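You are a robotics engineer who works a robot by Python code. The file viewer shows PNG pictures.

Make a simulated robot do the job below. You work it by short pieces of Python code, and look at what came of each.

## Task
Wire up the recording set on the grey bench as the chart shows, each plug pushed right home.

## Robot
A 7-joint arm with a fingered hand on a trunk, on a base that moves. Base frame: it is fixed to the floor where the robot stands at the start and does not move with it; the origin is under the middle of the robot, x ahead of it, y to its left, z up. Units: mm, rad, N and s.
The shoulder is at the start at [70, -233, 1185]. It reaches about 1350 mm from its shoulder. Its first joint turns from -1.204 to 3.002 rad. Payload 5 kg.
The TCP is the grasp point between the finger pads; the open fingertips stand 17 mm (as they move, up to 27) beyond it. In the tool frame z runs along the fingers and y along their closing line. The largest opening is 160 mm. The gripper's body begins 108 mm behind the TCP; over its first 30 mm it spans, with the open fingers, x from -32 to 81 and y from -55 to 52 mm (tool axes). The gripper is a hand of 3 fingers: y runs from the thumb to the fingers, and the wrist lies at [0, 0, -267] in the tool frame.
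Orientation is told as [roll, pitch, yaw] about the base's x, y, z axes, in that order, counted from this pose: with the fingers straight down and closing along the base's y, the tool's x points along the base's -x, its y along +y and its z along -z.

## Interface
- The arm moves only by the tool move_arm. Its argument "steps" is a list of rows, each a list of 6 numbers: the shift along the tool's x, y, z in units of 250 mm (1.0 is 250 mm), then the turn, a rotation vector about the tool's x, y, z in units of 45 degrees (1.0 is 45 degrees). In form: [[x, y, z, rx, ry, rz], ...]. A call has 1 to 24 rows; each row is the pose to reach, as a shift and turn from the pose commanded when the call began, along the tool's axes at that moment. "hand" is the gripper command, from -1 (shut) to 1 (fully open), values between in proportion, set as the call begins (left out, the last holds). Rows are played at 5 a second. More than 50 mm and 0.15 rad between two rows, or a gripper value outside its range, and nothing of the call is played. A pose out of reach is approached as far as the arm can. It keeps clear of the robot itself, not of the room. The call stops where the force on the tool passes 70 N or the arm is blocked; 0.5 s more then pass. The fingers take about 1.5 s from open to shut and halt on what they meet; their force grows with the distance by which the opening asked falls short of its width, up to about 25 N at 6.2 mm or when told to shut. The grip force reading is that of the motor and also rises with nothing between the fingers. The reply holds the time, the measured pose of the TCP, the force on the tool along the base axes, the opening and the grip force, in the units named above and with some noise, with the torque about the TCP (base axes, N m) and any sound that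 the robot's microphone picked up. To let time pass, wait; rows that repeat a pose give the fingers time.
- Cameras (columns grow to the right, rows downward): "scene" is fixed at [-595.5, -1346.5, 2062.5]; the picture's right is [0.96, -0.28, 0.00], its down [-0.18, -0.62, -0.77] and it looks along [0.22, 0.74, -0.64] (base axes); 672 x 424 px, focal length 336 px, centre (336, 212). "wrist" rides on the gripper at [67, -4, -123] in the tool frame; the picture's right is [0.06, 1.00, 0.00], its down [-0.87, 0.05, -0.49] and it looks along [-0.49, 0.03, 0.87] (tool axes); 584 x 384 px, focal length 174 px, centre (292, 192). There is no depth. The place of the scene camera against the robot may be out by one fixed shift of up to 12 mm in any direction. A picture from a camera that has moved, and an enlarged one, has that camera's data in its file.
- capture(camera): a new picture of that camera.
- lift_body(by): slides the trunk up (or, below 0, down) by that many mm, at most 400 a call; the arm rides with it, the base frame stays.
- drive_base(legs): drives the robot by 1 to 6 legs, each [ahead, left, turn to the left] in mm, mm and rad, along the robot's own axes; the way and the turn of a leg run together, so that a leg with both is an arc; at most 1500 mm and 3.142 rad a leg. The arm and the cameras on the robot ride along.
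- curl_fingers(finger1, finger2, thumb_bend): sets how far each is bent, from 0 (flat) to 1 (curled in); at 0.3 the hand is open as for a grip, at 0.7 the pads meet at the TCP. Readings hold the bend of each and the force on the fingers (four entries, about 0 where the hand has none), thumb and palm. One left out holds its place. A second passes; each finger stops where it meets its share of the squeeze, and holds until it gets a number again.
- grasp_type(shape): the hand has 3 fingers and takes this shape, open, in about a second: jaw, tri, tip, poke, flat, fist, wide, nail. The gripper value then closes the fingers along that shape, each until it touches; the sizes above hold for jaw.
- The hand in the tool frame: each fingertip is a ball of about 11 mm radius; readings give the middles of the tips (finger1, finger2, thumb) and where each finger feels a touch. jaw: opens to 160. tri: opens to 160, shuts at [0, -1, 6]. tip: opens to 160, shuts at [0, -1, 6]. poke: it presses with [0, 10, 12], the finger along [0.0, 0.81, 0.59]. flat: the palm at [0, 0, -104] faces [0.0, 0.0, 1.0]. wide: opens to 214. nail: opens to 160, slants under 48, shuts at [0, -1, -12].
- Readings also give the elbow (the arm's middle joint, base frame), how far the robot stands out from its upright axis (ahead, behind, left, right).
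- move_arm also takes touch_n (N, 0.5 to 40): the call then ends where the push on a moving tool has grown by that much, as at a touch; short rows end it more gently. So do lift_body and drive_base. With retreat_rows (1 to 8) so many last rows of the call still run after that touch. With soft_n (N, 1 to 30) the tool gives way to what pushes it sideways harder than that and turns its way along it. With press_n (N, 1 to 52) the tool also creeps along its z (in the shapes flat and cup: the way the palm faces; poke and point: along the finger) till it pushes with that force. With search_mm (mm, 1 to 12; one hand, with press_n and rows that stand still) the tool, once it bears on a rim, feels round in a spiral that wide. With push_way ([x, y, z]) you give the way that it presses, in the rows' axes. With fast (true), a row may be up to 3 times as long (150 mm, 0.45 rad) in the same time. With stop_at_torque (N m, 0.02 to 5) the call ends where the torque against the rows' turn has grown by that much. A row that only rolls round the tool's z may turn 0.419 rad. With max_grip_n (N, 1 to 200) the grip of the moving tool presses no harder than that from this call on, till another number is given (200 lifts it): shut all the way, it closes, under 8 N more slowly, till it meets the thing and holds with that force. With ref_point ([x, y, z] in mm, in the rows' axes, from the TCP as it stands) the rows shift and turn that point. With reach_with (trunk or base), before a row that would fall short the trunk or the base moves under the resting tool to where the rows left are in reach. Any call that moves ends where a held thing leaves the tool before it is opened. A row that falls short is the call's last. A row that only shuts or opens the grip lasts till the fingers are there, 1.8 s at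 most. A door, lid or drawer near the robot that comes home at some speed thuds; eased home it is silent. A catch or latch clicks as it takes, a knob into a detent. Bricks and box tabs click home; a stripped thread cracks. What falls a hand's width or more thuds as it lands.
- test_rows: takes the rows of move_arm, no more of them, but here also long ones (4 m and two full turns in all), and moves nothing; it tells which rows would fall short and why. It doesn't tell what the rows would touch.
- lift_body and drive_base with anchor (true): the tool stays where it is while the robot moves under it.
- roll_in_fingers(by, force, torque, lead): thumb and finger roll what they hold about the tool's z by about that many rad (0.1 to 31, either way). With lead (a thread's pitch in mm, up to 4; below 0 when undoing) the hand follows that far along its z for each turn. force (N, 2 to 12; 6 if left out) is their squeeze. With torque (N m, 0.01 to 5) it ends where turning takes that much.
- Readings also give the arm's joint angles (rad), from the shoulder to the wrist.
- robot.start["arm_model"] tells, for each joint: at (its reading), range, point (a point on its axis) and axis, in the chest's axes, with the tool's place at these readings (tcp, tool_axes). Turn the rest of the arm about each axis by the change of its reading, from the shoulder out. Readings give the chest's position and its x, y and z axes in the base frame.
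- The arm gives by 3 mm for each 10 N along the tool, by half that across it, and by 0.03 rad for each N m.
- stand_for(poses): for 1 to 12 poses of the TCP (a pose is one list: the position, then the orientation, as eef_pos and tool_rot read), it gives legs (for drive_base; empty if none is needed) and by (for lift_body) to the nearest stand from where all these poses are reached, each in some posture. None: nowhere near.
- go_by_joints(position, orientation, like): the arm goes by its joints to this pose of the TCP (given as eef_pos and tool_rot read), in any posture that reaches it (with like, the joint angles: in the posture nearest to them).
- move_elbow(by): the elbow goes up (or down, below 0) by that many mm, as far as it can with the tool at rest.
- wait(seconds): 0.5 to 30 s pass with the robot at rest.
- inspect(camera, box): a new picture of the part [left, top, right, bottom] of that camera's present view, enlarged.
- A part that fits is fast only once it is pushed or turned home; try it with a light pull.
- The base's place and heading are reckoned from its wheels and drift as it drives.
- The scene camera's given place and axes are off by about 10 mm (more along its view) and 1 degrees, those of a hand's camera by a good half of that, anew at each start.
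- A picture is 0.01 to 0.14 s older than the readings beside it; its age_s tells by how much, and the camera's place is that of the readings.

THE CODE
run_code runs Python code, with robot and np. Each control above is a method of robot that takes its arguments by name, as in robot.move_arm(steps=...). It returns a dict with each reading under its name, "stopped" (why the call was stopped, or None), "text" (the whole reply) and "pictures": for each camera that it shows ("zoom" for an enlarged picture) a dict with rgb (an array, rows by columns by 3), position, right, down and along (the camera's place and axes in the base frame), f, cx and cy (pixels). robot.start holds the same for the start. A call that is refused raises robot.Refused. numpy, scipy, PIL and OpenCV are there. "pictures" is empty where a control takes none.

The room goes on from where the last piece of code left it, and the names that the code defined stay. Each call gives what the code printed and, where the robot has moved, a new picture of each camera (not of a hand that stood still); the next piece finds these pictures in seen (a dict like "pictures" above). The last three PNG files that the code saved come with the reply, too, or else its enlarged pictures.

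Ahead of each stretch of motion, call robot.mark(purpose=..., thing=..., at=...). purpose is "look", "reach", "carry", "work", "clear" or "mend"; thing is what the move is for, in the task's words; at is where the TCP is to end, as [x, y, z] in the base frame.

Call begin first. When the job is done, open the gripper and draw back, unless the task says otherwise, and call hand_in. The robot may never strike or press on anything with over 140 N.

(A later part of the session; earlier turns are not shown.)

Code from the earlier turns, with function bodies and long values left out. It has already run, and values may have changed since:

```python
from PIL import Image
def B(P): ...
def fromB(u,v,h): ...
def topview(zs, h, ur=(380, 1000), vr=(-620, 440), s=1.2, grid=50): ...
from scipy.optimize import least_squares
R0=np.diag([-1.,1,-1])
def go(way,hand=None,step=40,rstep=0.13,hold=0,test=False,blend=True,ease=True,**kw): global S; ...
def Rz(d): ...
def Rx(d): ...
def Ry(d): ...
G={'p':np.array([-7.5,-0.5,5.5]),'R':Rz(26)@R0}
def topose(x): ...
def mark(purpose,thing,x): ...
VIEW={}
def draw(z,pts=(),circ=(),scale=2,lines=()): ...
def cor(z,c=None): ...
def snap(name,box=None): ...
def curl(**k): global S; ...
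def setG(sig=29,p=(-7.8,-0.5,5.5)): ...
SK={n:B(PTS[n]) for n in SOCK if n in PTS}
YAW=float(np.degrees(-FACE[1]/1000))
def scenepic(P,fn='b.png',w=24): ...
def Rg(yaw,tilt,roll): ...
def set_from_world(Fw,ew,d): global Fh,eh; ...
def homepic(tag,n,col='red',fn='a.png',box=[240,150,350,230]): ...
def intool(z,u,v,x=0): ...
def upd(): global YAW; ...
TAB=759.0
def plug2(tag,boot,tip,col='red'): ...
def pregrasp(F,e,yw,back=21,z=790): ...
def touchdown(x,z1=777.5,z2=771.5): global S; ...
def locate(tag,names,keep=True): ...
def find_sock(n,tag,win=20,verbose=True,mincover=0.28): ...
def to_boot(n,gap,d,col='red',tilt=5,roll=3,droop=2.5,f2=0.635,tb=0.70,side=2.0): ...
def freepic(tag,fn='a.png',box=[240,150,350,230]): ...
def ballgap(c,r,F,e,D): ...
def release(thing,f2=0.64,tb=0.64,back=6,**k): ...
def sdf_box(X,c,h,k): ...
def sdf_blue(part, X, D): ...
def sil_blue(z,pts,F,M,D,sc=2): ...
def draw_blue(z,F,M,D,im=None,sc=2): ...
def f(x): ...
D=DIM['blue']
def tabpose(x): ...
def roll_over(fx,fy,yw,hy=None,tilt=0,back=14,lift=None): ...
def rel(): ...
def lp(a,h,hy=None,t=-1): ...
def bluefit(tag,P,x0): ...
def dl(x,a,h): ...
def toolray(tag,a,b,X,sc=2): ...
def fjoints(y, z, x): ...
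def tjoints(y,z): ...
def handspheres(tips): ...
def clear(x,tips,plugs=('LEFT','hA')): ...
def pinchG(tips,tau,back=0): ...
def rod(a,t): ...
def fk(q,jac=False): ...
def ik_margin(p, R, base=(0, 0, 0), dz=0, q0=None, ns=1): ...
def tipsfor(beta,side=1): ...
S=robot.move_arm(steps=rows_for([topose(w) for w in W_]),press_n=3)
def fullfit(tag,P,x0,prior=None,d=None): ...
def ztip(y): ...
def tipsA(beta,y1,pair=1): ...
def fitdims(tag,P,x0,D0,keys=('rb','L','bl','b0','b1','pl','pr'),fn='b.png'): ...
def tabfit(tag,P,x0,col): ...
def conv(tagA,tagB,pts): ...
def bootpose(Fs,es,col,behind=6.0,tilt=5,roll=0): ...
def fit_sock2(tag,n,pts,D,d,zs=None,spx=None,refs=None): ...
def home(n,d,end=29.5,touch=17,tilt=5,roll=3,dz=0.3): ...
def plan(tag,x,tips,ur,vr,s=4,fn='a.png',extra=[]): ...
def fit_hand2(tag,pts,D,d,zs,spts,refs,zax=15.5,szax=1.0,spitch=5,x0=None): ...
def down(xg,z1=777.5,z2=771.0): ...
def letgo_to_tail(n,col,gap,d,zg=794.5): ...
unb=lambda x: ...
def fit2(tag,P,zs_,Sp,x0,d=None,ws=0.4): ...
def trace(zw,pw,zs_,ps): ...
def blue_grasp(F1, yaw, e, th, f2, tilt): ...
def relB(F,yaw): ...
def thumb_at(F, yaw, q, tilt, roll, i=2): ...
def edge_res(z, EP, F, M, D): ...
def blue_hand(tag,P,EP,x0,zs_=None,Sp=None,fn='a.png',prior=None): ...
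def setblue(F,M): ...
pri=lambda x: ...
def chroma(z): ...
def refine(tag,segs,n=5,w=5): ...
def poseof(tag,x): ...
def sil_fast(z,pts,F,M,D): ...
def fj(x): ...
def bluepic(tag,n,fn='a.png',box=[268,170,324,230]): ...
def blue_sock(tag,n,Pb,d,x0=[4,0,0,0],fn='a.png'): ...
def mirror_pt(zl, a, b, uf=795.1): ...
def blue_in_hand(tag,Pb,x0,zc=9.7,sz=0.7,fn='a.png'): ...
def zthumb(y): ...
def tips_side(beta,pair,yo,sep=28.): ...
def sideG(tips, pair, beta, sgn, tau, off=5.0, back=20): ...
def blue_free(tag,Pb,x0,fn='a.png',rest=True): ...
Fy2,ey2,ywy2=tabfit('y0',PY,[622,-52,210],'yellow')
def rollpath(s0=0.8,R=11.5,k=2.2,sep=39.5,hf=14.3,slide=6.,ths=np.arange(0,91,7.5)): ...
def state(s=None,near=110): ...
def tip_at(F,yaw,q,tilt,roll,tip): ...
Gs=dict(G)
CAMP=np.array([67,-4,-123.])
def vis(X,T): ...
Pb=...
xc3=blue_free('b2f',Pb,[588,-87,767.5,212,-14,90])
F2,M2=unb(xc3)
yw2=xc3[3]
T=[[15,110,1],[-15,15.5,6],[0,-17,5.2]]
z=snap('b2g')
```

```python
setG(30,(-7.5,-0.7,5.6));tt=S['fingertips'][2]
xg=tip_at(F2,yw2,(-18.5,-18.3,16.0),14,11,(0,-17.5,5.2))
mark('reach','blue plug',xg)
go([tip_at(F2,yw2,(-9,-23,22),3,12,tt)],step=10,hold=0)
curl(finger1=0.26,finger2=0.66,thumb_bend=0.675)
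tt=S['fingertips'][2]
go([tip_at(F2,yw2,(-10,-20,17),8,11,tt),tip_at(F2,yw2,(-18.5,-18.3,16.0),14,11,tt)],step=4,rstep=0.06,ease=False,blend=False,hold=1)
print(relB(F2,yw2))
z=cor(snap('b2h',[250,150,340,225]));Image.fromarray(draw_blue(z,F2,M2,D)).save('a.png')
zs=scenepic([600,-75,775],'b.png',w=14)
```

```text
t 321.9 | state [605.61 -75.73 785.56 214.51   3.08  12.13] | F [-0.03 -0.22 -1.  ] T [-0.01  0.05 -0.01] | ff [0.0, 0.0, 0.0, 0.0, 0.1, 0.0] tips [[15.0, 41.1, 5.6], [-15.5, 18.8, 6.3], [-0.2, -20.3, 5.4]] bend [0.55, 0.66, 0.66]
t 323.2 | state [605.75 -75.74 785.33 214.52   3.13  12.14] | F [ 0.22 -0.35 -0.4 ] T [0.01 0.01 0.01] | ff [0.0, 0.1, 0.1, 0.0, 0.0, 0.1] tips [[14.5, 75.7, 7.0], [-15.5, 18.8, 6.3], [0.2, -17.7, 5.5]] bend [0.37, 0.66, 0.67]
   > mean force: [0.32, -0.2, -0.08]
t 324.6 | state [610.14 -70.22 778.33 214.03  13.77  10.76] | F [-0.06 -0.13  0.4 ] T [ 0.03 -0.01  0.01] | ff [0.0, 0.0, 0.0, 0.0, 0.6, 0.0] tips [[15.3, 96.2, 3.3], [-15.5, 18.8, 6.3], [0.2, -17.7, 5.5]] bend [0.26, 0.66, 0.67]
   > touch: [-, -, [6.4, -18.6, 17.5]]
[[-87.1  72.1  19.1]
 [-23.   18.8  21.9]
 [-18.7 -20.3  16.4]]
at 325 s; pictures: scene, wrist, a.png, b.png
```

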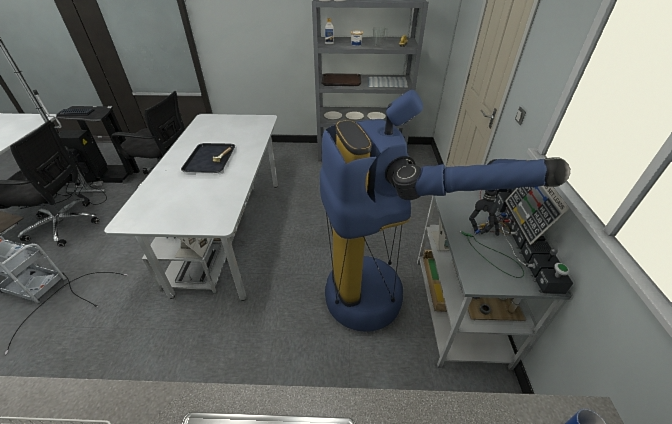

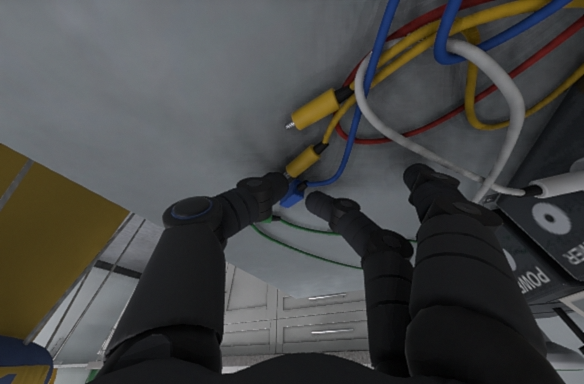

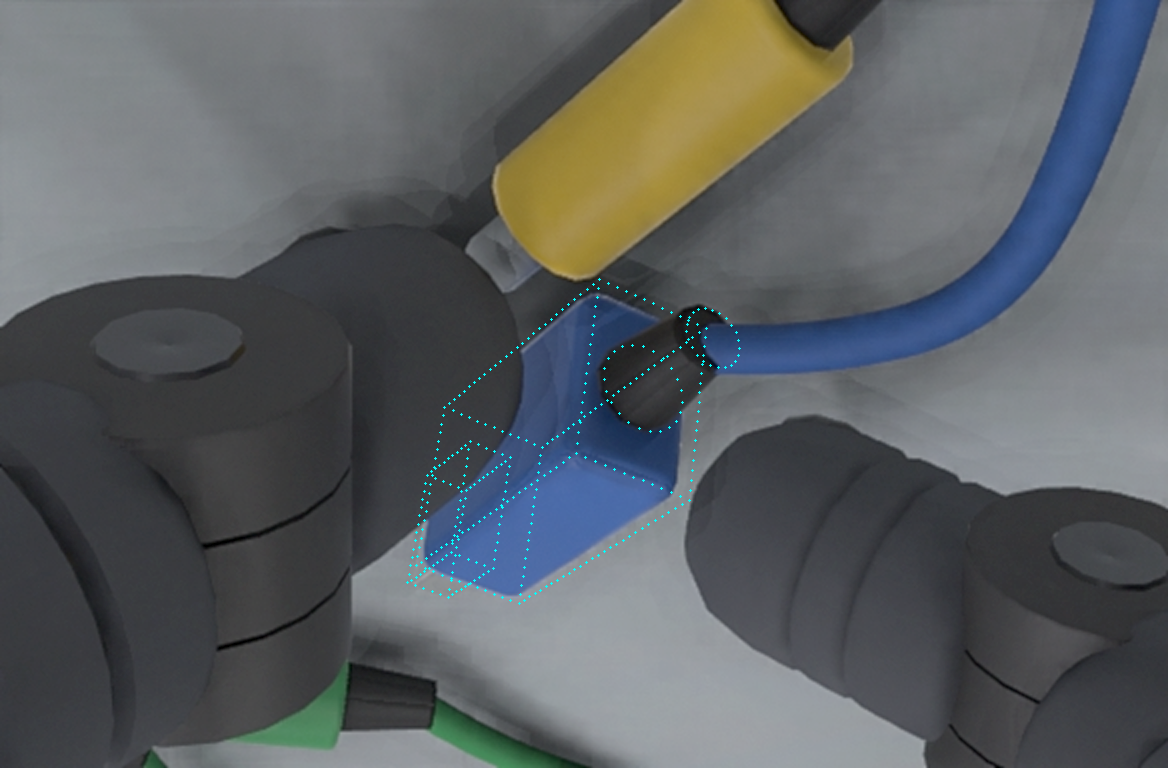

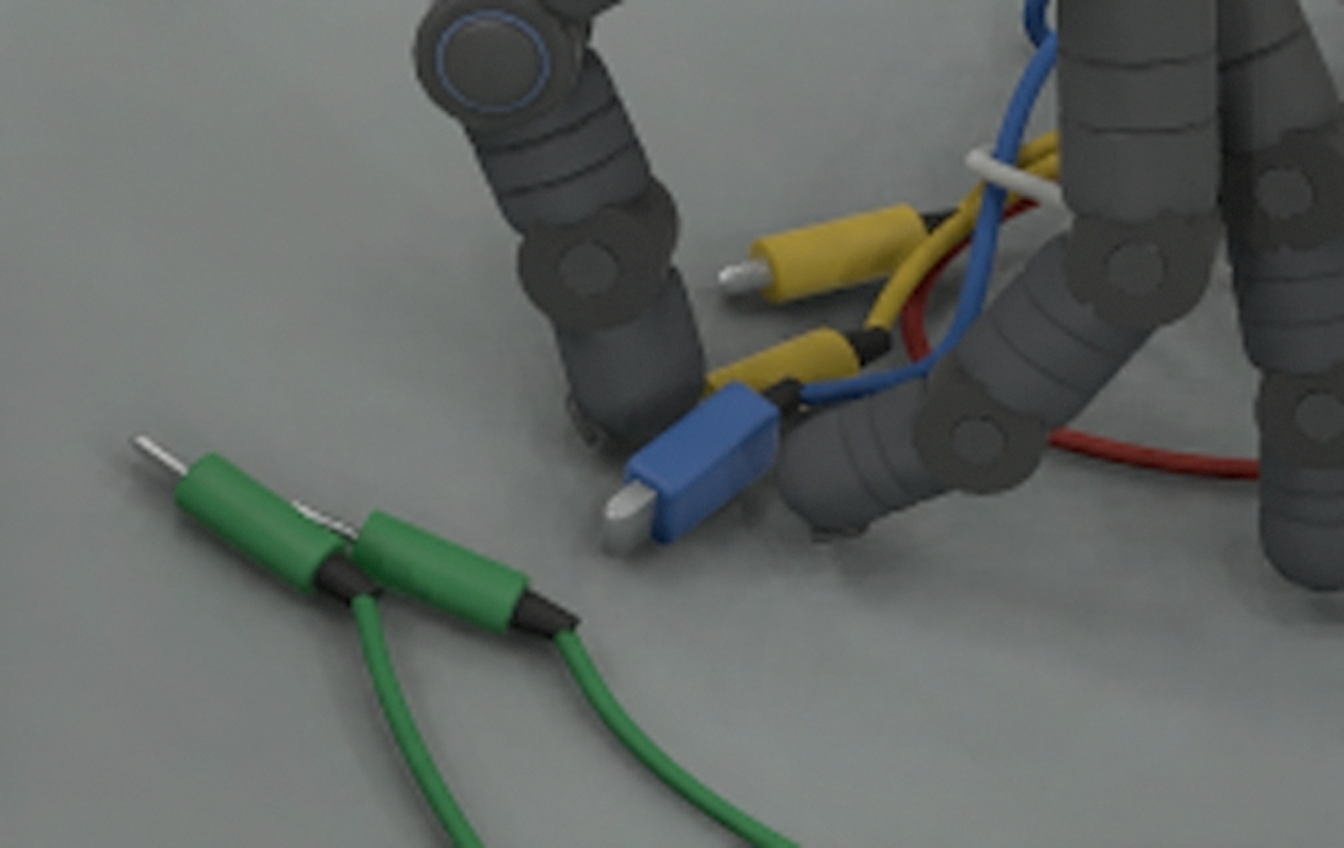

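```python
go([tip_at(F2,yw2,(-18.0,-18.0,16.0),12,6.5,S['fingertips'][2])],step=3,rstep=0.06,ease=False)
curl(finger2=0.715,thumb_bend=0.705)
print(relB(F2,yw2))
mark('carry','blue plug',[SK['CAM'][0]-25,SK['CAM'][1],SK['CAM'][2],0,0,0])
x=state();a=x.copy();a[2]+=24;go([a],step=8,ease=False,hold=1)
z=cor(snap('b2i',[255,160,330,228]));Image.fromarray(draw(z)).save('a.png')
zs=scenepic([600,-75,790],'b.png',w=14)
```

```text
t 325.7 | state [611.1  -73.84 774.9  213.92  12.41   6.7 ] | F [-1.01  0.51  0.7 ] T [ 0.01 -0.01  0.02] | ff [0.0, 0.0, 0.0, 0.1, 1.2, 0.0] tips [[15.3, 96.2, 3.3], [-15.5, 18.8, 6.3], [-0.2, -18.5, 3.8]] bend [0.26, 0.66, 0.66]
   > touch: [-, -, [6.5, -17.8, 16.5]]
t 327.1 | state [611.15 -73.6  774.67 213.89  12.38   6.72] | F [-0.09 -0.03  0.3 ] T [-0.01 -0.01  0.02] | ff [0.0, 8.5, 0.0, 0.0, 8.5, 0.0] tips [[15.3, 96.2, 3.3], [-14.4, 7.1, 3.9], [-0.1, -16.5, 3.3]] bend [0.26, 0.72, 0.66]
   > mean force: [-0.57, 0.76, 4.24]
   > touch: [-, [-11.3, 0.1, 3.2], [-5.0, -10.6, 3.9]]
[[-86.2  75.2  11.9]
 [-17.7  11.3  19. ]
 [-18.5 -16.1  16.2]]
t 328.6 | state [612.86 -73.49 800.06 213.94  12.24   6.73] | F [-0.67 -0.54 -0.2 ] T [-0.03  0.01 -0.01] | ff [0.0, 10.5, 0.0, 0.0, 10.6, 0.0] tips [[15.3, 96.2, 3.3], [-15.3, 12.8, 7.6], [0.2, -10.8, 5.7]] bend [0.26, 0.68, 0.7]
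   > touch: [-, [-10.7, 7.3, 5.6], [-5.2, -3.6, 7.0]]
at 329 s; pictures: scene, wrist, a.png, b.png
```

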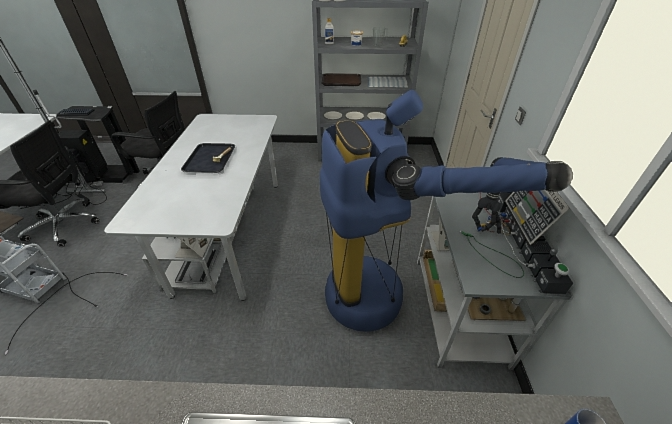

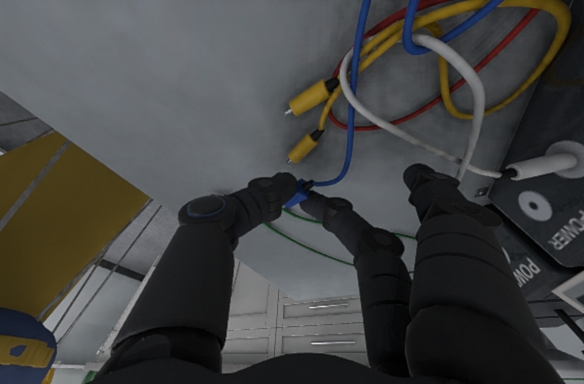

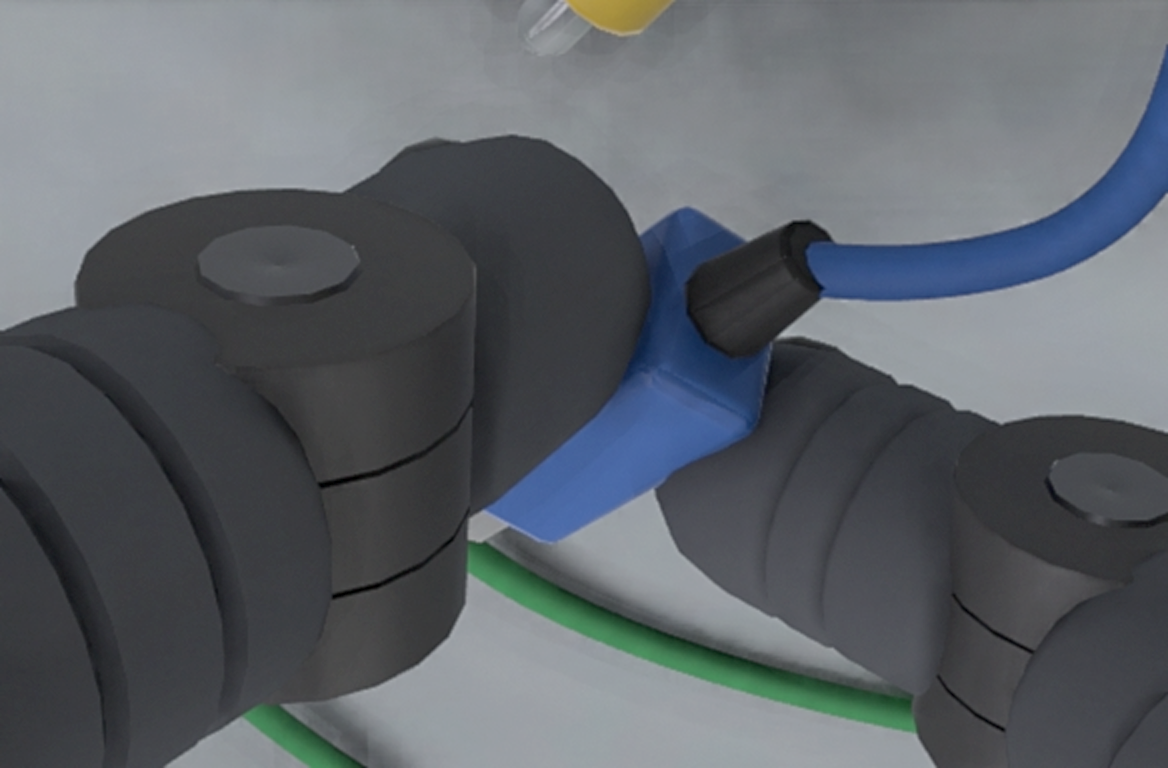

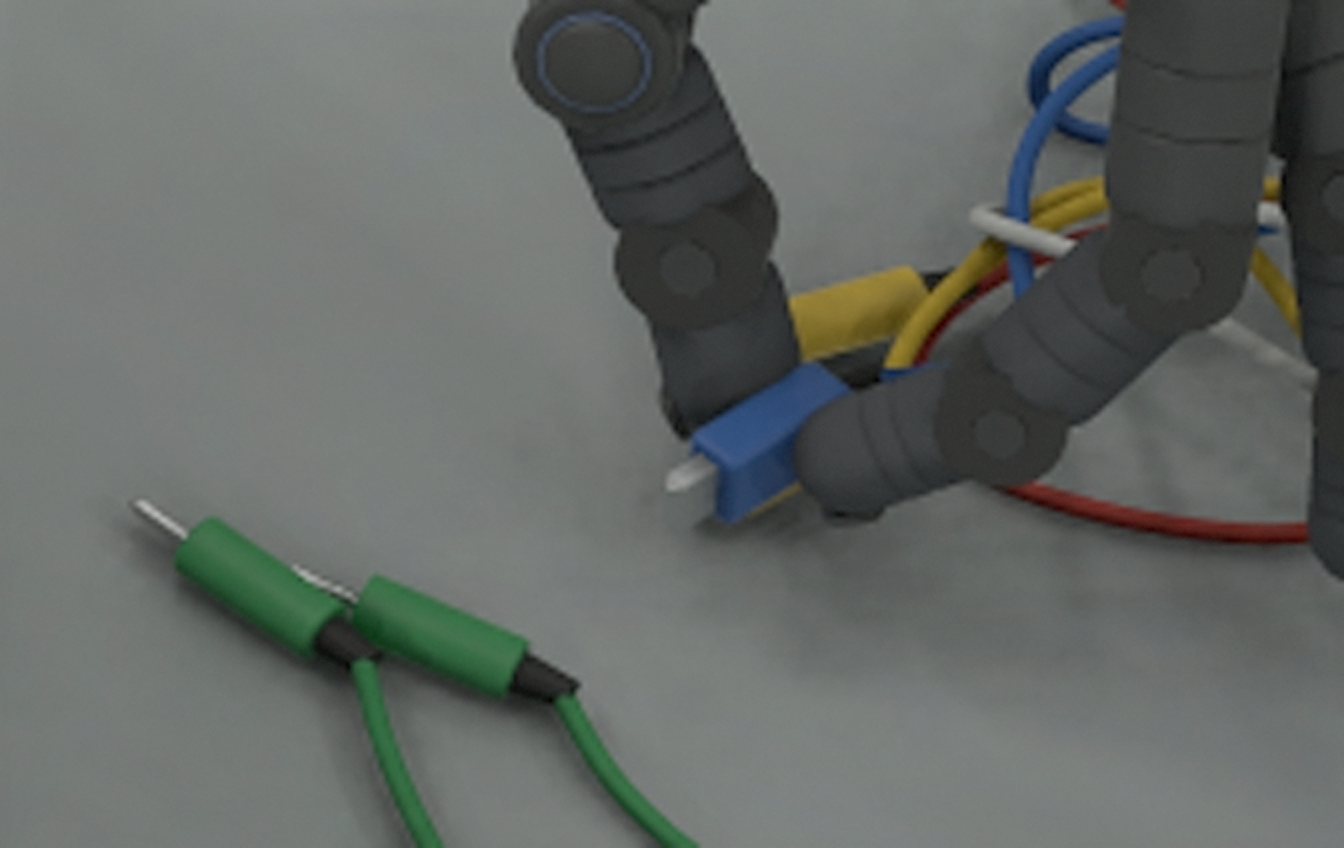

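```python
def blue_in_hand2(tag,Pb,x0,EP=[],fn='a.png',draw_=True):
    z=cor(VIEW[tag]);p,R=z['pose'];t=np.array(z['tips']);c=(t[1]+t[2])/2
    def un(x): return x[:3],(Ry(x[4])@Rz(x[3])@R0).T@Rx(x[5])
    def f(x):
        F,M=un(x);g=[sdf_blue('body',((t[i]-F)@M)[None],D)[0]-r for i,r in((1,11),(2,12))]
        return np.r_[sil_fast(z,Pb,p+R@F,R@M,D)/0.12,edge_res(z,EP,p+R@F,R@M,D)/0.3,(np.array(g)+3)/1.0]
    s=least_squares(f,x0,jac='3-point',x_scale=[1,1,1,2,2,2]);F,M=un(s.x)
    print(s.x,'sd',np.sqrt(np.diag(np.linalg.inv(s.jac.T@s.jac))),'rms',np.sqrt(np.mean(s.fun**2)))
    print('tips in plug frame',((t-F)@M).round(1).tolist())
    Image.fromarray(draw_blue(z,p+R@F,R@M,D)).save(fn);return s.x,F,M
Pb=dict(body=refine('b2i',[((495,516),(535,538)),((570,534),(650,493)),((698,213),(738,238))])+refine('b2i',[((648,232),(675,213))],n=2),boot=[(780,228),(700,270),(815,300),(760,345)])
xh5,Fb,Mb=blue_in_hand2('b2i',Pb,[-22,-8,18,33,-25,78],fn='c.png')
curl(thumb_bend=0.78)
curl(finger2=0.655)
z=cor(snap('b2j',[260,160,335,228]));Image.fromarray(draw(z)).save('a.png')
zs=scenepic([600,-75,790],'b.png',w=14)
```

```text
[-20.96  -7.78  18.6   37.06 -25.28  82.76] sd [0.59 0.22 0.75 0.94 1.47 1.92] rms 0.7681275747291127
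tips in plug frame [[-89.4, -17.4, -63.8], [-20.0, 4.3, -12.6], [-19.1, 3.3, 15.7]]
t 329.6 | state [612.77 -73.52 800.06 213.94  12.24   6.73] | F [ 0.32 -0.   -0.2 ] T [0. 0. 0.] | ff [0.1, 13.2, 0.0, 0.1, 13.2, 0.1] tips [[15.3, 96.2, 3.3], [-15.0, 16.1, 7.2], [0.0, -7.0, 2.1]] bend [0.26, 0.67, 0.71]
   > mean force: [0.06, 0.19, -0.18]
   > touch: [-, [-10.9, 10.5, 3.8], [-4.2, -0.4, 5.3]]
t 330.7 | state [612.76 -73.51 800.05 213.93  12.23   6.73] | F [-0.22  0.03  0.1 ] T [ 0.02 -0.02  0.02] | ff [0.1, 0.1, 0.0, 0.1, 0.0, 0.0] tips [[15.3, 96.2, 3.3], [-14.8, 20.3, 5.1], [0.0, -7.0, 2.1]] bend [0.26, 0.65, 0.71]
   > mean force: [-0.06, 0.09, -0.33]
at 331 s; pictures: scene, wrist, c.png, a.png, b.png
```

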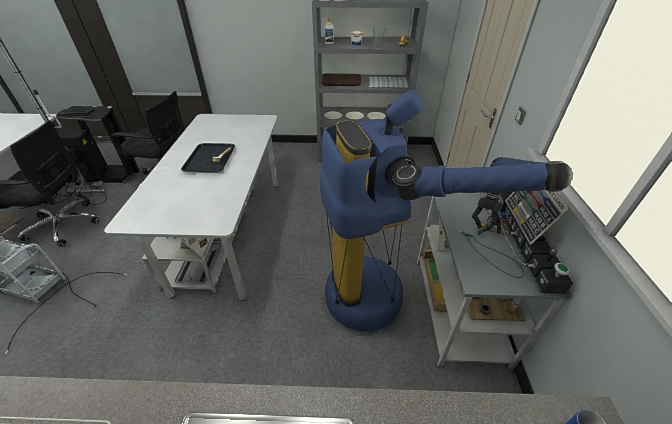

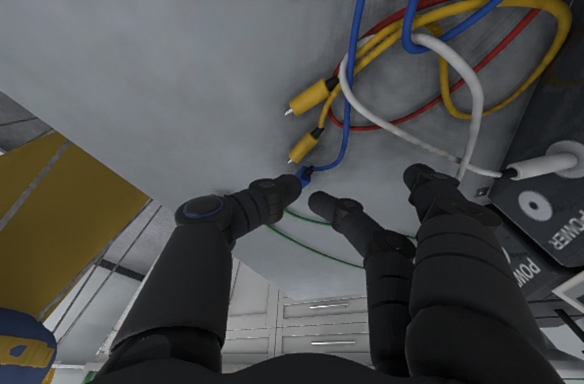

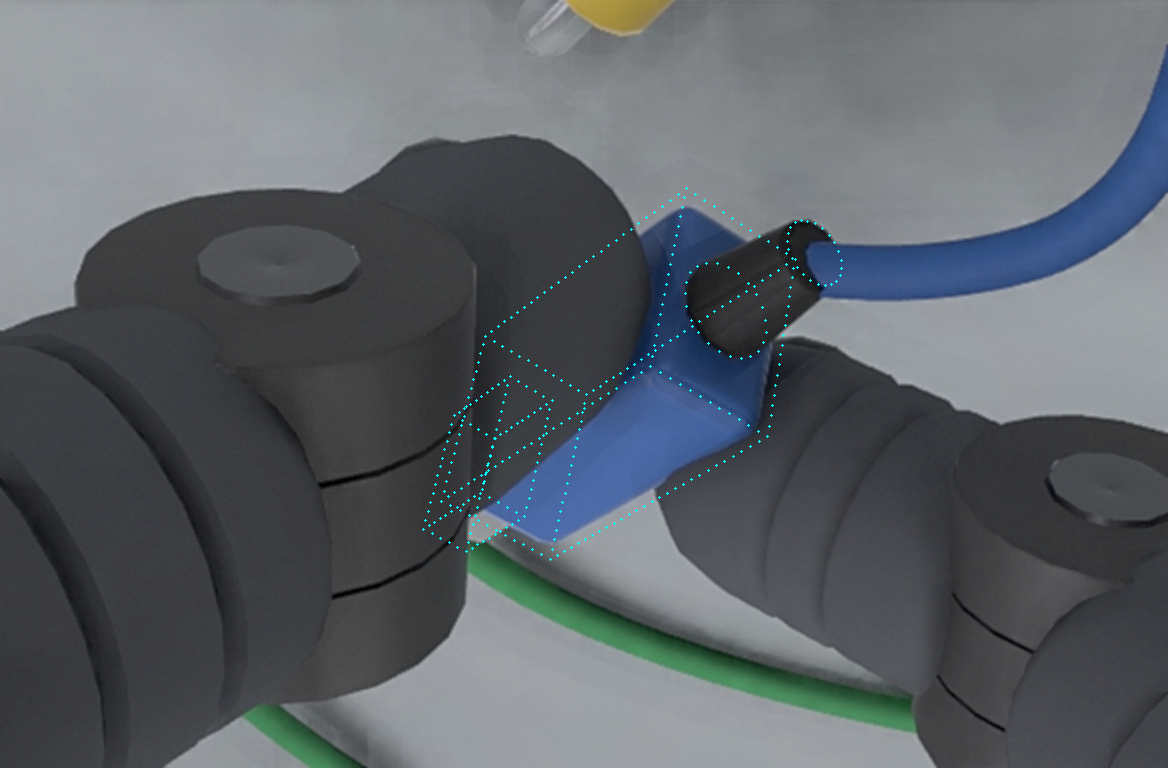

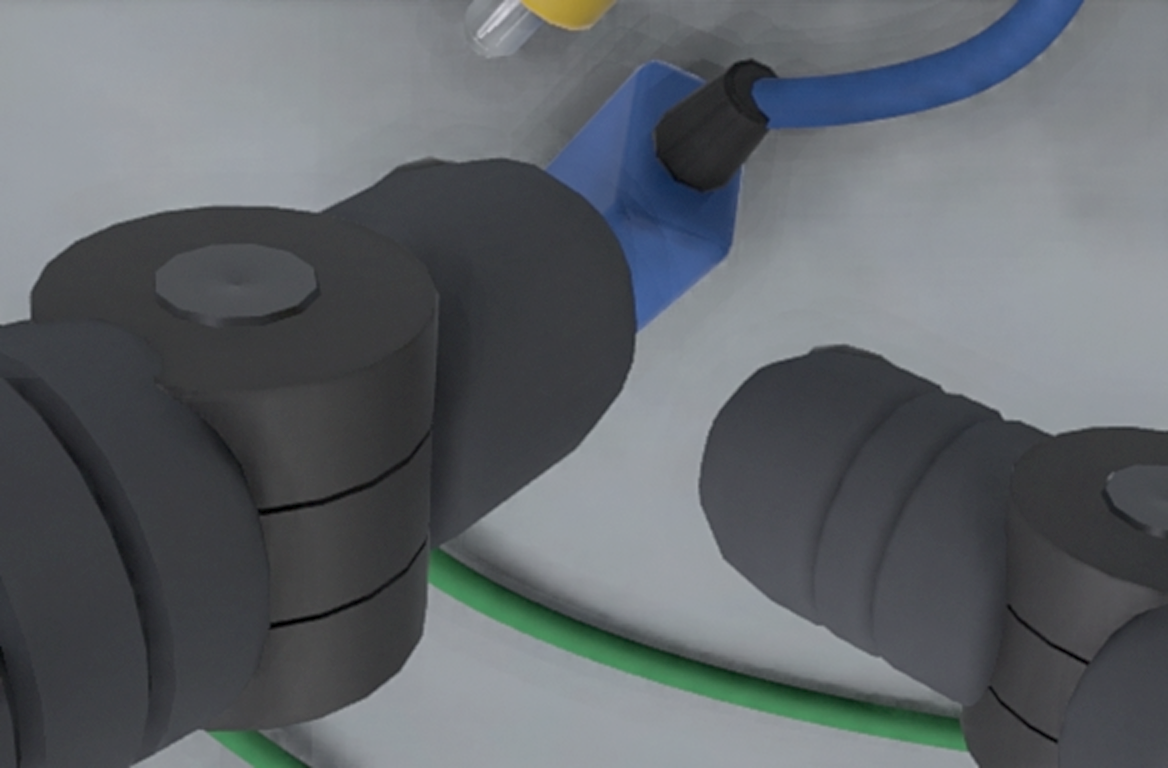

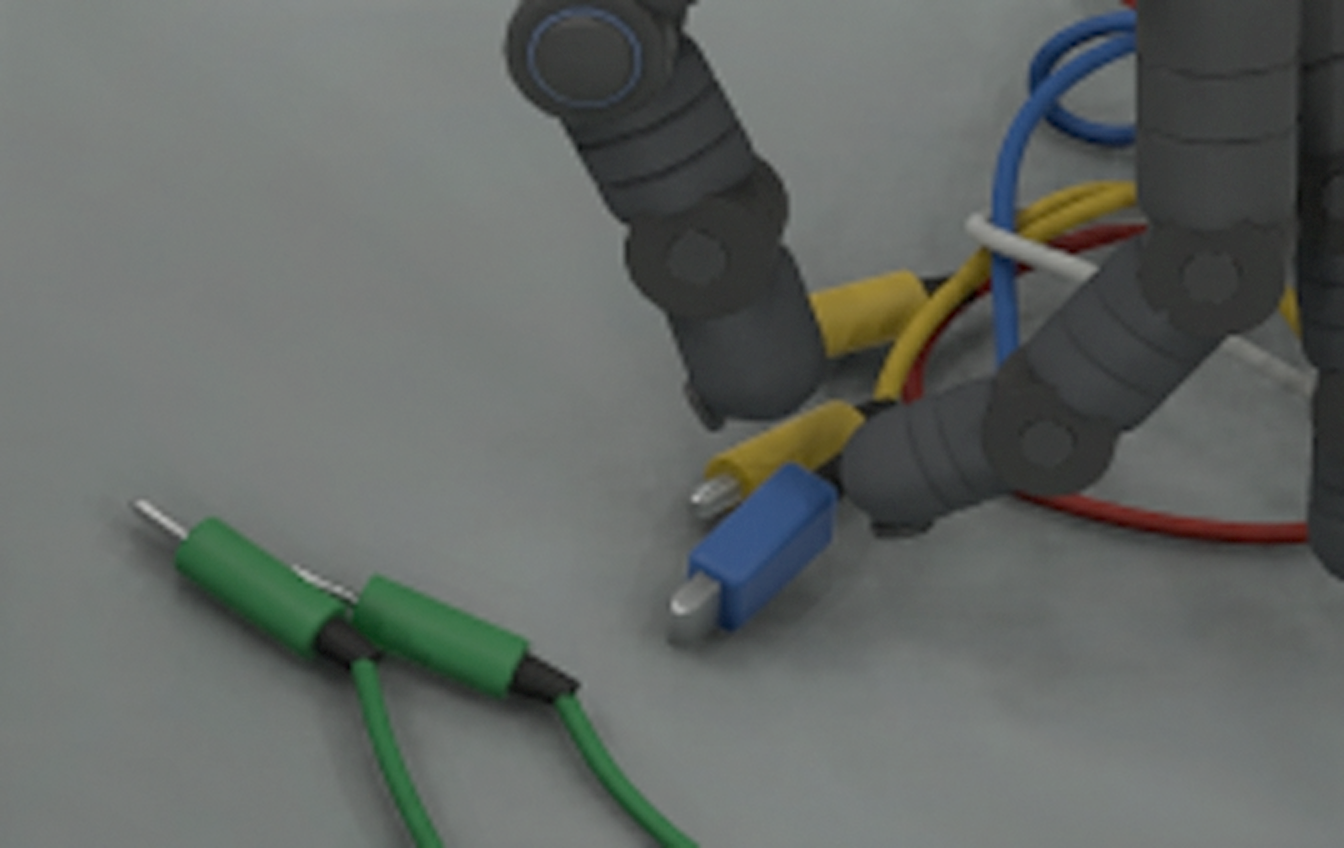

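```python
Gs=dict(G)
def sideG2(T,beta,lead,tau,off=3,back=20):
    F,M,w2=sideG(T,2,beta,-1,tau,off=off,back=back)
    c=F-M[:,0]*back;M=M@Rx(lead*np.sign(beta));return c+M[:,0]*back,M
for beta,lead in((-24,10),(-30,10),(-30,16),(-36,16),(18,10),(21,14)):
  for tau in(15,25,35):
    T=tips_side(beta,2,61 if beta>0 else 55);F,M=sideG2(T,beta,lead,tau);G['p']=F;G['R']=M.T
    x=list(SK['CAM'])+[YAW,0,0];c=clear(x,T,plugs=('hCAM','LEFT'));p,R=topose(x);w=B(-R[:,2])
    best=None
    for q0 in ([1.9,0.75,-2.0,2.05,-1.18,0,1.14],[2.4,0.5,-2.3,1.5,-1.2,0.5,1.2],[1.2,0.9,-1.87,2.17,0.4,-0.77,0.57]):
        r=ik_margin(p,R,q0=np.array(q0))
        if r[2]<1 and(best is None or r[0]>best[0]):best=r
    print(beta,lead,tau,np.round(T[1:],0).tolist(),'roll',round(np.degrees(np.arctan2(-w[1],w[2]))),{k_:v for k_,v in c.items() if v[0]<20},'vis',vis(F+M[:,0]*9,T),vis(F+M[:,2]*5,T),
          None if best is None else (round(float(best[0]),2),best[1],best[3].round(1).tolist(),best[4].round(0).tolist()))
G.update(Gs)
```

```text
-24 10 15 [[-15.0, 24.0, 6.0], [0.0, 3.0, -5.0]] roll -55 {'table': (10.0, 'f10'), 'box': (-4.6, 'th1')} vis -6.4 -8.2 (-0.1, 5, [1.9, -0.4, -2.7, 1.3, -1.6, 0.5, 0.7], [551.0, 163.0, 1310.0])
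-24 10 25 [[-15.0, 24.0, 6.0], [0.0, 3.0, -5.0]] roll -54 {'table': (8.8, 'f10'), 'box': (-2.0, 'th1')} vis -9.0 -10.4 (-0.05, 5, [1.9, -0.3, -2.6, 1.4, -1.5, 0.3, 0.7], [552.0, 153.0, 1332.0])
-24 10 35 [[-15.0, 24.0, 6.0], [0.0, 3.0, -5.0]] roll -51 {'table': (7.6, 'f10'), 'box': (0.9, 'th1')} vis -12.4 -10.7 (-0.01, 5, [1.9, -0.3, -2.6, 1.6, -1.5, 0.2, 0.8], [553.0, 144.0, 1348.0])
-30 10 15 [[-15.0, 25.0, 6.0], [0.0, 6.0, -8.0]] roll -49 {'table': (12.7, 'f10'), 'box': (-6.7, 'th1')} vis -7.9 -9.2 (-0.03, 3, [1.9, -0.3, -2.6, 1.4, -1.5, 0.5, 0.7], [570.0, 129.0, 1337.0])
-30 10 25 [[-15.0, 25.0, 6.0], [0.0, 6.0, -8.0]] roll -47 {'table': (11.5, 'f10'), 'box': (-5.0, 'th1')} vis -10.4 -11.7 (0.01, 3, [1.9, -0.3, -2.6, 1.5, -1.5, 0.3, 0.7], [570.0, 119.0, 1355.0])
-30 10 35 [[-15.0, 25.0, 6.0], [0.0, 6.0, -8.0]] roll -45 {'table': (10.4, 'f10'), 'box': (-2.9, 'th1')} vis -12.2 -11.4 (0.04, 3, [2.0, -0.2, -2.5, 1.6, -1.4, 0.2, 0.7], [572.0, 109.0, 1368.0])
-30 16 15 [[-15.0, 25.0, 6.0], [0.0, 6.0, -8.0]] roll -43 {'table': (12.6, 'f10'), 'box': (-6.3, 'th1')} vis -7.9 -8.8 (0.03, 3, [2.0, -0.2, -2.5, 1.4, -1.4, 0.4, 0.7], [587.0, 93.0, 1360.0])
-30 16 25 [[-15.0, 25.0, 6.0], [0.0, 6.0, -8.0]] roll -41 {'table': (10.6, 'f10'), 'box': (-4.5, 'th1')} vis -10.4 -11.4 (0.06, 3, [2.0, -0.2, -2.5, 1.6, -1.4, 0.3, 0.8], [586.0, 85.0, 1374.0])
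-30 16 35 [[-15.0, 25.0, 6.0], [0.0, 6.0, -8.0]] roll -39 {'table': (8.9, 'f10'), 'box': (-2.3, 'th1')} vis -12.2 -11.7 (0.08, 3, [2.0, -0.2, -2.5, 1.7, -1.4, 0.1, 0.8], [588.0, 76.0, 1384.0])
-36 16 15 [[-15.0, 26.0, 6.0], [0.0, 9.0, -10.0]] roll -37 {'table': (14.8, 'f10'), 'box': (-9.1, 'th1')} vis -9.7 -9.8 (0.09, 3, [2.0, -0.1, -2.5, 1.5, -1.4, 0.4, 0.7], [605.0, 53.0, 1375.0])
-36 16 25 [[-15.0, 26.0, 6.0], [0.0, 9.0, -10.0]] roll -35 {'table': (12.9, 'f10'), 'box': (-7.8, 'th1')} vis -12.4 -12.6 (0.11, 3, [2.0, -0.1, -2.5, 1.6, -1.3, 0.2, 0.7], [605.0, 44.0, 1386.0])
-36 16 35 [[-15.0, 26.0, 6.0], [0.0, 9.0, -10.0]] roll -32 {'table': (11.2, 'f10'), 'box': (-6.2, 'th1')} vis -10.0 -11.5 (0.13, 3, [2.0, -0.1, -2.4, 1.7, -1.3, 0.1, 0.7], [607.0, 34.0, 1394.0])
18 10 15 [[-15.0, -3.0, -3.0], [0.0, -25.0, 5.0]] roll 61 {'table': (14.6, 'th1'), 'box': (4.2, 'th1'), 'hCAM': (3.4, 'th2'), 'chart': (15.6, 'palm')} vis 0.8 4.0 (0.47, 4, [1.1, 1.0, -1.4, 2.0, -0.3, -0.2, 0.6], [557.0, -547.0, 1034.0])
18 10 25 [[-15.0, -3.0, -3.0], [0.0, -25.0, 5.0]] roll 60 {'table': (14.5, 'th2'), 'box': (7.6, 'th0'), 'hCAM': (7.0, 'th2')} vis 1.2 1.9 (0.4, 4, [0.8, 1.0, -1.1, 2.1, -0.4, -0.4, 0.6], [520.0, -539.0, 945.0])
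18 10 35 [[-15.0, -3.0, -3.0], [0.0, -25.0, 5.0]] roll 58 {'table': (14.0, 'th1'), 'box': (7.6, 'th0'), 'hCAM': (17.9, 'th2')} vis 1.7 0.0 (0.35, 4, [0.6, 0.9, -0.9, 2.2, -0.4, -0.7, 0.5], [497.0, -519.0, 888.0])
21 14 15 [[-15.0, -4.0, -5.0], [0.0, -26.0, 5.0]] roll 54 {'table': (17.6, 'th0'), 'box': (4.1, 'th1'), 'hCAM': (14.9, 'th2')} vis 0.9 3.7 (0.47, 4, [1.0, 1.0, -1.2, 2.0, -0.6, -0.2, 0.6], [559.0, -527.0, 1000.0])
21 14 25 [[-15.0, -4.0, -5.0], [0.0, -26.0, 5.0]] roll 53 {'table': (17.6, 'th0'), 'box': (7.6, 'th0'), 'hCAM': (17.0, 'th2')} vis 1.5 1.6 (0.4, 4, [0.8, 0.9, -1.1, 2.1, -0.6, -0.5, 0.7], [543.0, -519.0, 955.0])
21 14 35 [[-15.0, -4.0, -5.0], [0.0, -26.0, 5.0]] roll 51 {'table': (17.6, 'th0'), 'box': (7.6, 'th0')} vis 2.4 -0.4 (0.35, 4, [0.7, 0.9, -1.0, 2.2, -0.6, -0.7, 0.7], [532.0, -501.0, 915.0])
at 331 s; pictures: none, as the robot has not moved
```

```python
Pb=dict(body=refine('b2j',[((560,158),(635,75)),((668,64),(700,82)),((741,185),(733,240)),((715,268),(648,322))],n=4),boot=[(728,68),(662,125),(770,125),(728,178)])
zsc2=dict(zs,cx=zs['cx']-0.7,cy=zs['cy']-14.0,position=np.array(zs['position']))
S2={'body':[(690,552),(740,507),(790,463),(815,470),(836,490),(833,540),(785,585),(732,629),(718,622)]}
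z=cor(VIEW['b2j'])
s=least_squares(lambda x:np.r_[sil_fast(z,Pb,*unb(x),D)/0.12,sil_fast(zsc2,S2,*unb(x),D)/0.4],[600,-84,767.5,220,-18,90],jac='3-point',x_scale=[1,1,1,2,2,2]);print(s.x,np.sqrt(np.diag(np.linalg.inv(s.jac.T@s.jac))),np.sqrt(np.mean(s.fun**2)))
xc4=s.x;F2,M2=unb(xc4);yw2=xc4[3]
Image.fromarray(draw_blue(z,F2,M2,D)).save('a.png');Image.fromarray(draw_blue(zsc2,F2,M2,D)).save('b.png')
print(relB(F2,yw2),[(fromB(*q)-np.r_[F2[:2],TAB])@Rg(yw2,0,0) for q in (Fy2,Fy2+ey2*9)])
```

```text
[603.45 -90.39 768.12 216.92 -14.93  89.27] [0.23 0.14 0.33 0.58 1.   0.52] 1.008505421839778
[[-80.8  68.9  37.4]
 [-20.6  14.   43.2]
 [-22.1 -17.1  42.7]] [array([-30.44, -19.23,   5.85]), array([-21.54, -20.57,   5.85])]
at 331 s; pictures: a.png, b.png
```

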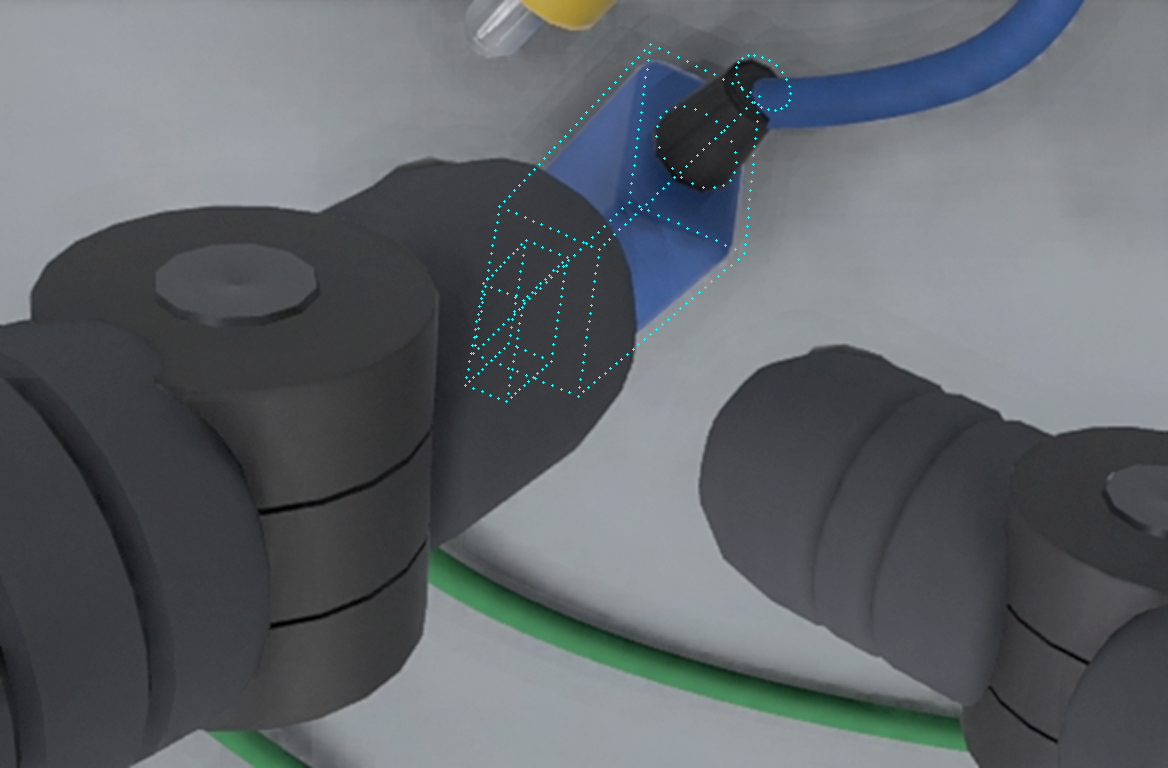

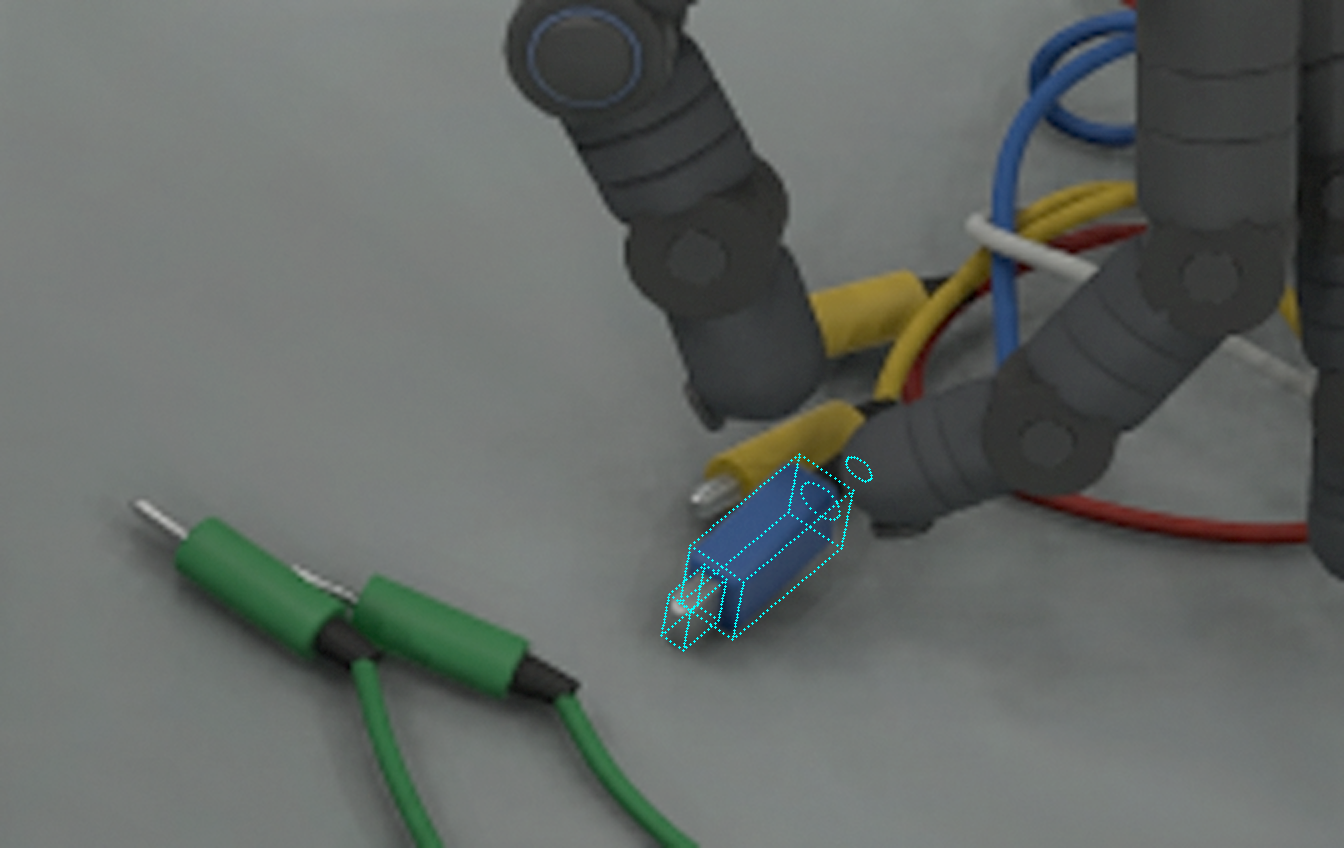

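```python
setG(32,(-7.5,-7,4.5))
xg=tip_at(F2,yw2,(-19.0,-17.3,15.0),2,0,(0,-19,5.2));mark('mend','blue plug',xg)
curl(finger2=0.672,thumb_bend=0.667)
tt=S['fingertips'][2]
go([tip_at(F2,yw2,(-11,-19,29),5,3,tt),tip_at(F2,yw2,(-9,-18.5,16.2),2,0,tt),tip_at(F2,yw2,(-19.3,-17.3,15.2),2,0,tt)],step=6,rstep=0.08,ease=False,blend=False,hold=1)
print(relB(F2,yw2))
z=cor(snap('b2k',[240,150,330,225]));Image.fromarray(draw_blue(z,F2,M2,D)).save('a.png')
```

```text
t 331.5 | state [607.27 -70.44 801.14 211.97  11.99   7.15] | F [ 1.11 -0.16  0.7 ] T [ 0.03 -0.01  0.  ] | ff [0.0, 0.0, 0.0, 0.1, 0.0, 0.0] tips [[15.3, 96.2, 3.3], [-14.7, 16.3, 5.9], [0.2, -19.6, 5.1]] bend [0.26, 0.67, 0.66]
   > mean force: [0.04, 0.03, -0.13]
t 333.3 | state [615.84 -77.51 774.05 217.11   1.81   0.06] | F [-0.95 -0.63  0.9 ] T [-0.03  0.07  0.04] | ff [0.0, 0.0, 0.0, 0.0, 1.7, 0.1] tips [[15.3, 96.2, 3.3], [-14.7, 16.3, 5.9], [0.2, -19.6, 5.1]] bend [0.26, 0.67, 0.66]
   > touch: [-, -, [7.2, -19.9, 15.8]]
[[-91.9  72.3  14. ]
 [-23.9  20.7  13.5]
 [-17.4 -17.6  14.4]]
at 333 s; pictures: scene, wrist, a.png
```

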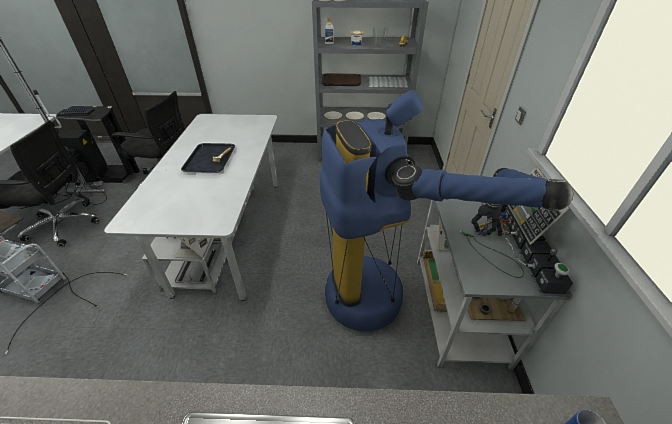

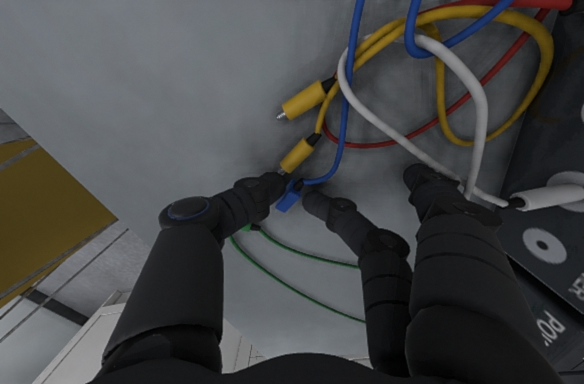

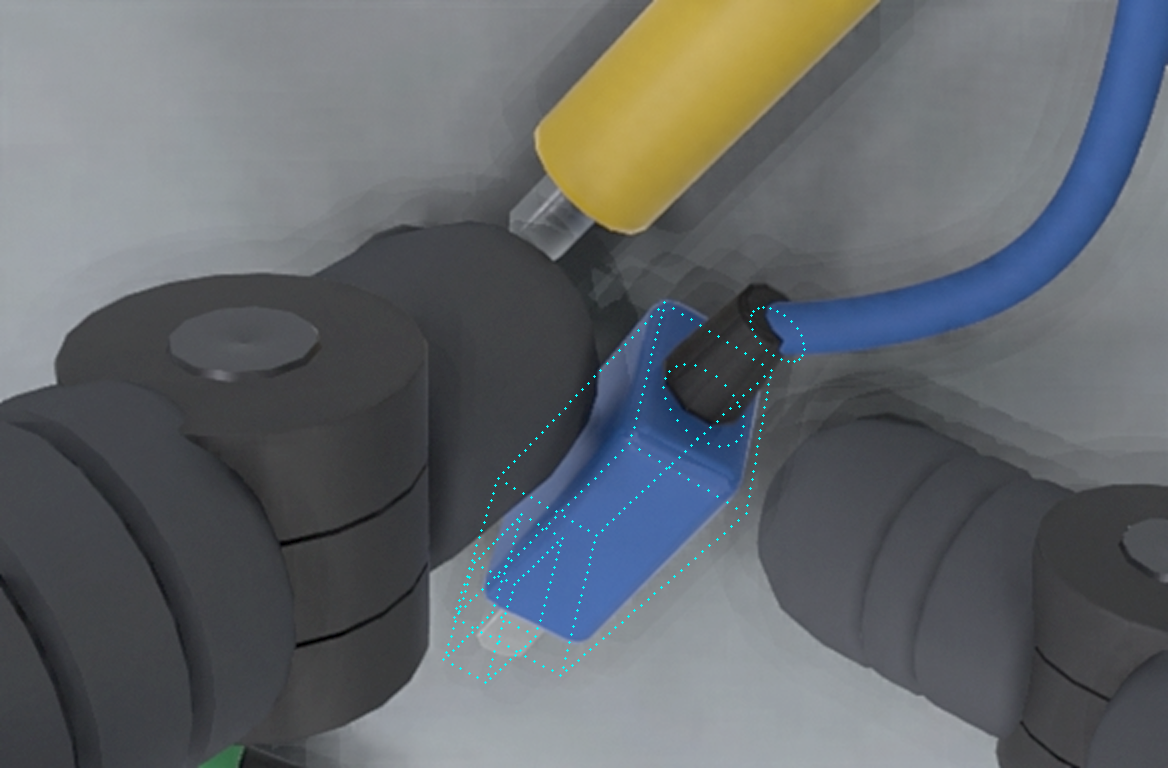

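```python
go([tip_at(F2,yw2,(-21.5,-17.0,14.9),2,0,S['fingertips'][2])],step=4,ease=False)
curl(finger2=0.80)
print(relB(F2,yw2))
x=state();a=x.copy();a[2]+=8;go([a],step=8,ease=False)
curl(thumb_bend=0.657)
z=cor(snap('b2l',[245,160,320,228]));Image.fromarray(draw(z)).save('a.png')
zs=scenepic([610,-80,780],'b.png',w=14)
```

```text
t 334.2 | state [620.36 -77.36 774.09 217.07   2.23  -0.18] | F [-0.86 -0.6   1.1 ] T [ 0.01  0.03 -0.01] | ff [0.0, 0.4, 0.0, 0.0, 0.9, 0.0] tips [[15.3, 96.2, 3.3], [-14.7, 16.3, 5.9], [0.2, -19.6, 5.1]] bend [0.26, 0.67, 0.66]
   > touch: [-, [-9.4, 13.4, 18.8], [6.4, -14.8, 11.6]]
t 335.5 | state [620.42 -75.79 774.48 217.06   2.29  -0.32] | F [-1.39  1.96  2.7 ] T [0.06 0.07 0.  ] | ff [0.0, 10.9, 0.1, 0.0, 14.0, 0.1] tips [[15.3, 96.2, 3.3], [-15.1, -1.1, -1.1], [-0.8, -22.5, 6.1]] bend [0.26, 0.75, 0.66]
   > mean force: [-0.55, -0.18, 1.92]
   > touch: [-, [-11.4, -7.2, 0.8], [-3.5, -18.6, 3.8]]
[[-96.5  73.8  13.3]
 [-19.3   7.6  21.2]
 [-19.7 -18.2  14.1]]
t 336.3 | state [620.3  -75.38 780.97 217.01   2.21  -0.34] | F [-0.16  0.16  0.1 ] T [ 0.03  0.01 -0.02] | ff [0.0, 11.4, 0.1, 0.1, 11.5, 0.0] tips [[15.3, 96.2, 3.3], [-15.1, -1.1, -1.1], [-0.8, -22.5, 6.1]] bend [0.26, 0.75, 0.66]
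   > touch: [-, [-10.8, -6.0, 1.3], [-4.3, -17.4, 0.0]]
t 337.6 | state [620.4  -75.37 780.78 217.01   2.21  -0.32] | F [-0.57 -0.5  -0.2 ] T [-0.03 -0.03  0.  ] | ff [0.0, 8.5, 0.0, 0.0, 7.9, 0.0] tips [[15.3, 96.2, 3.3], [-14.5, -4.9, -5.3], [0.3, -25.6, 7.3]] bend [0.26, 0.77, 0.65]
   > mean force: [-0.09, -0.01, -0.29]
   > touch: [-, [-11.1, -11.5, -2.5], [-4.2, -20.8, -1.9]]
at 338 s; pictures: scene, wrist, a.png, b.png
```

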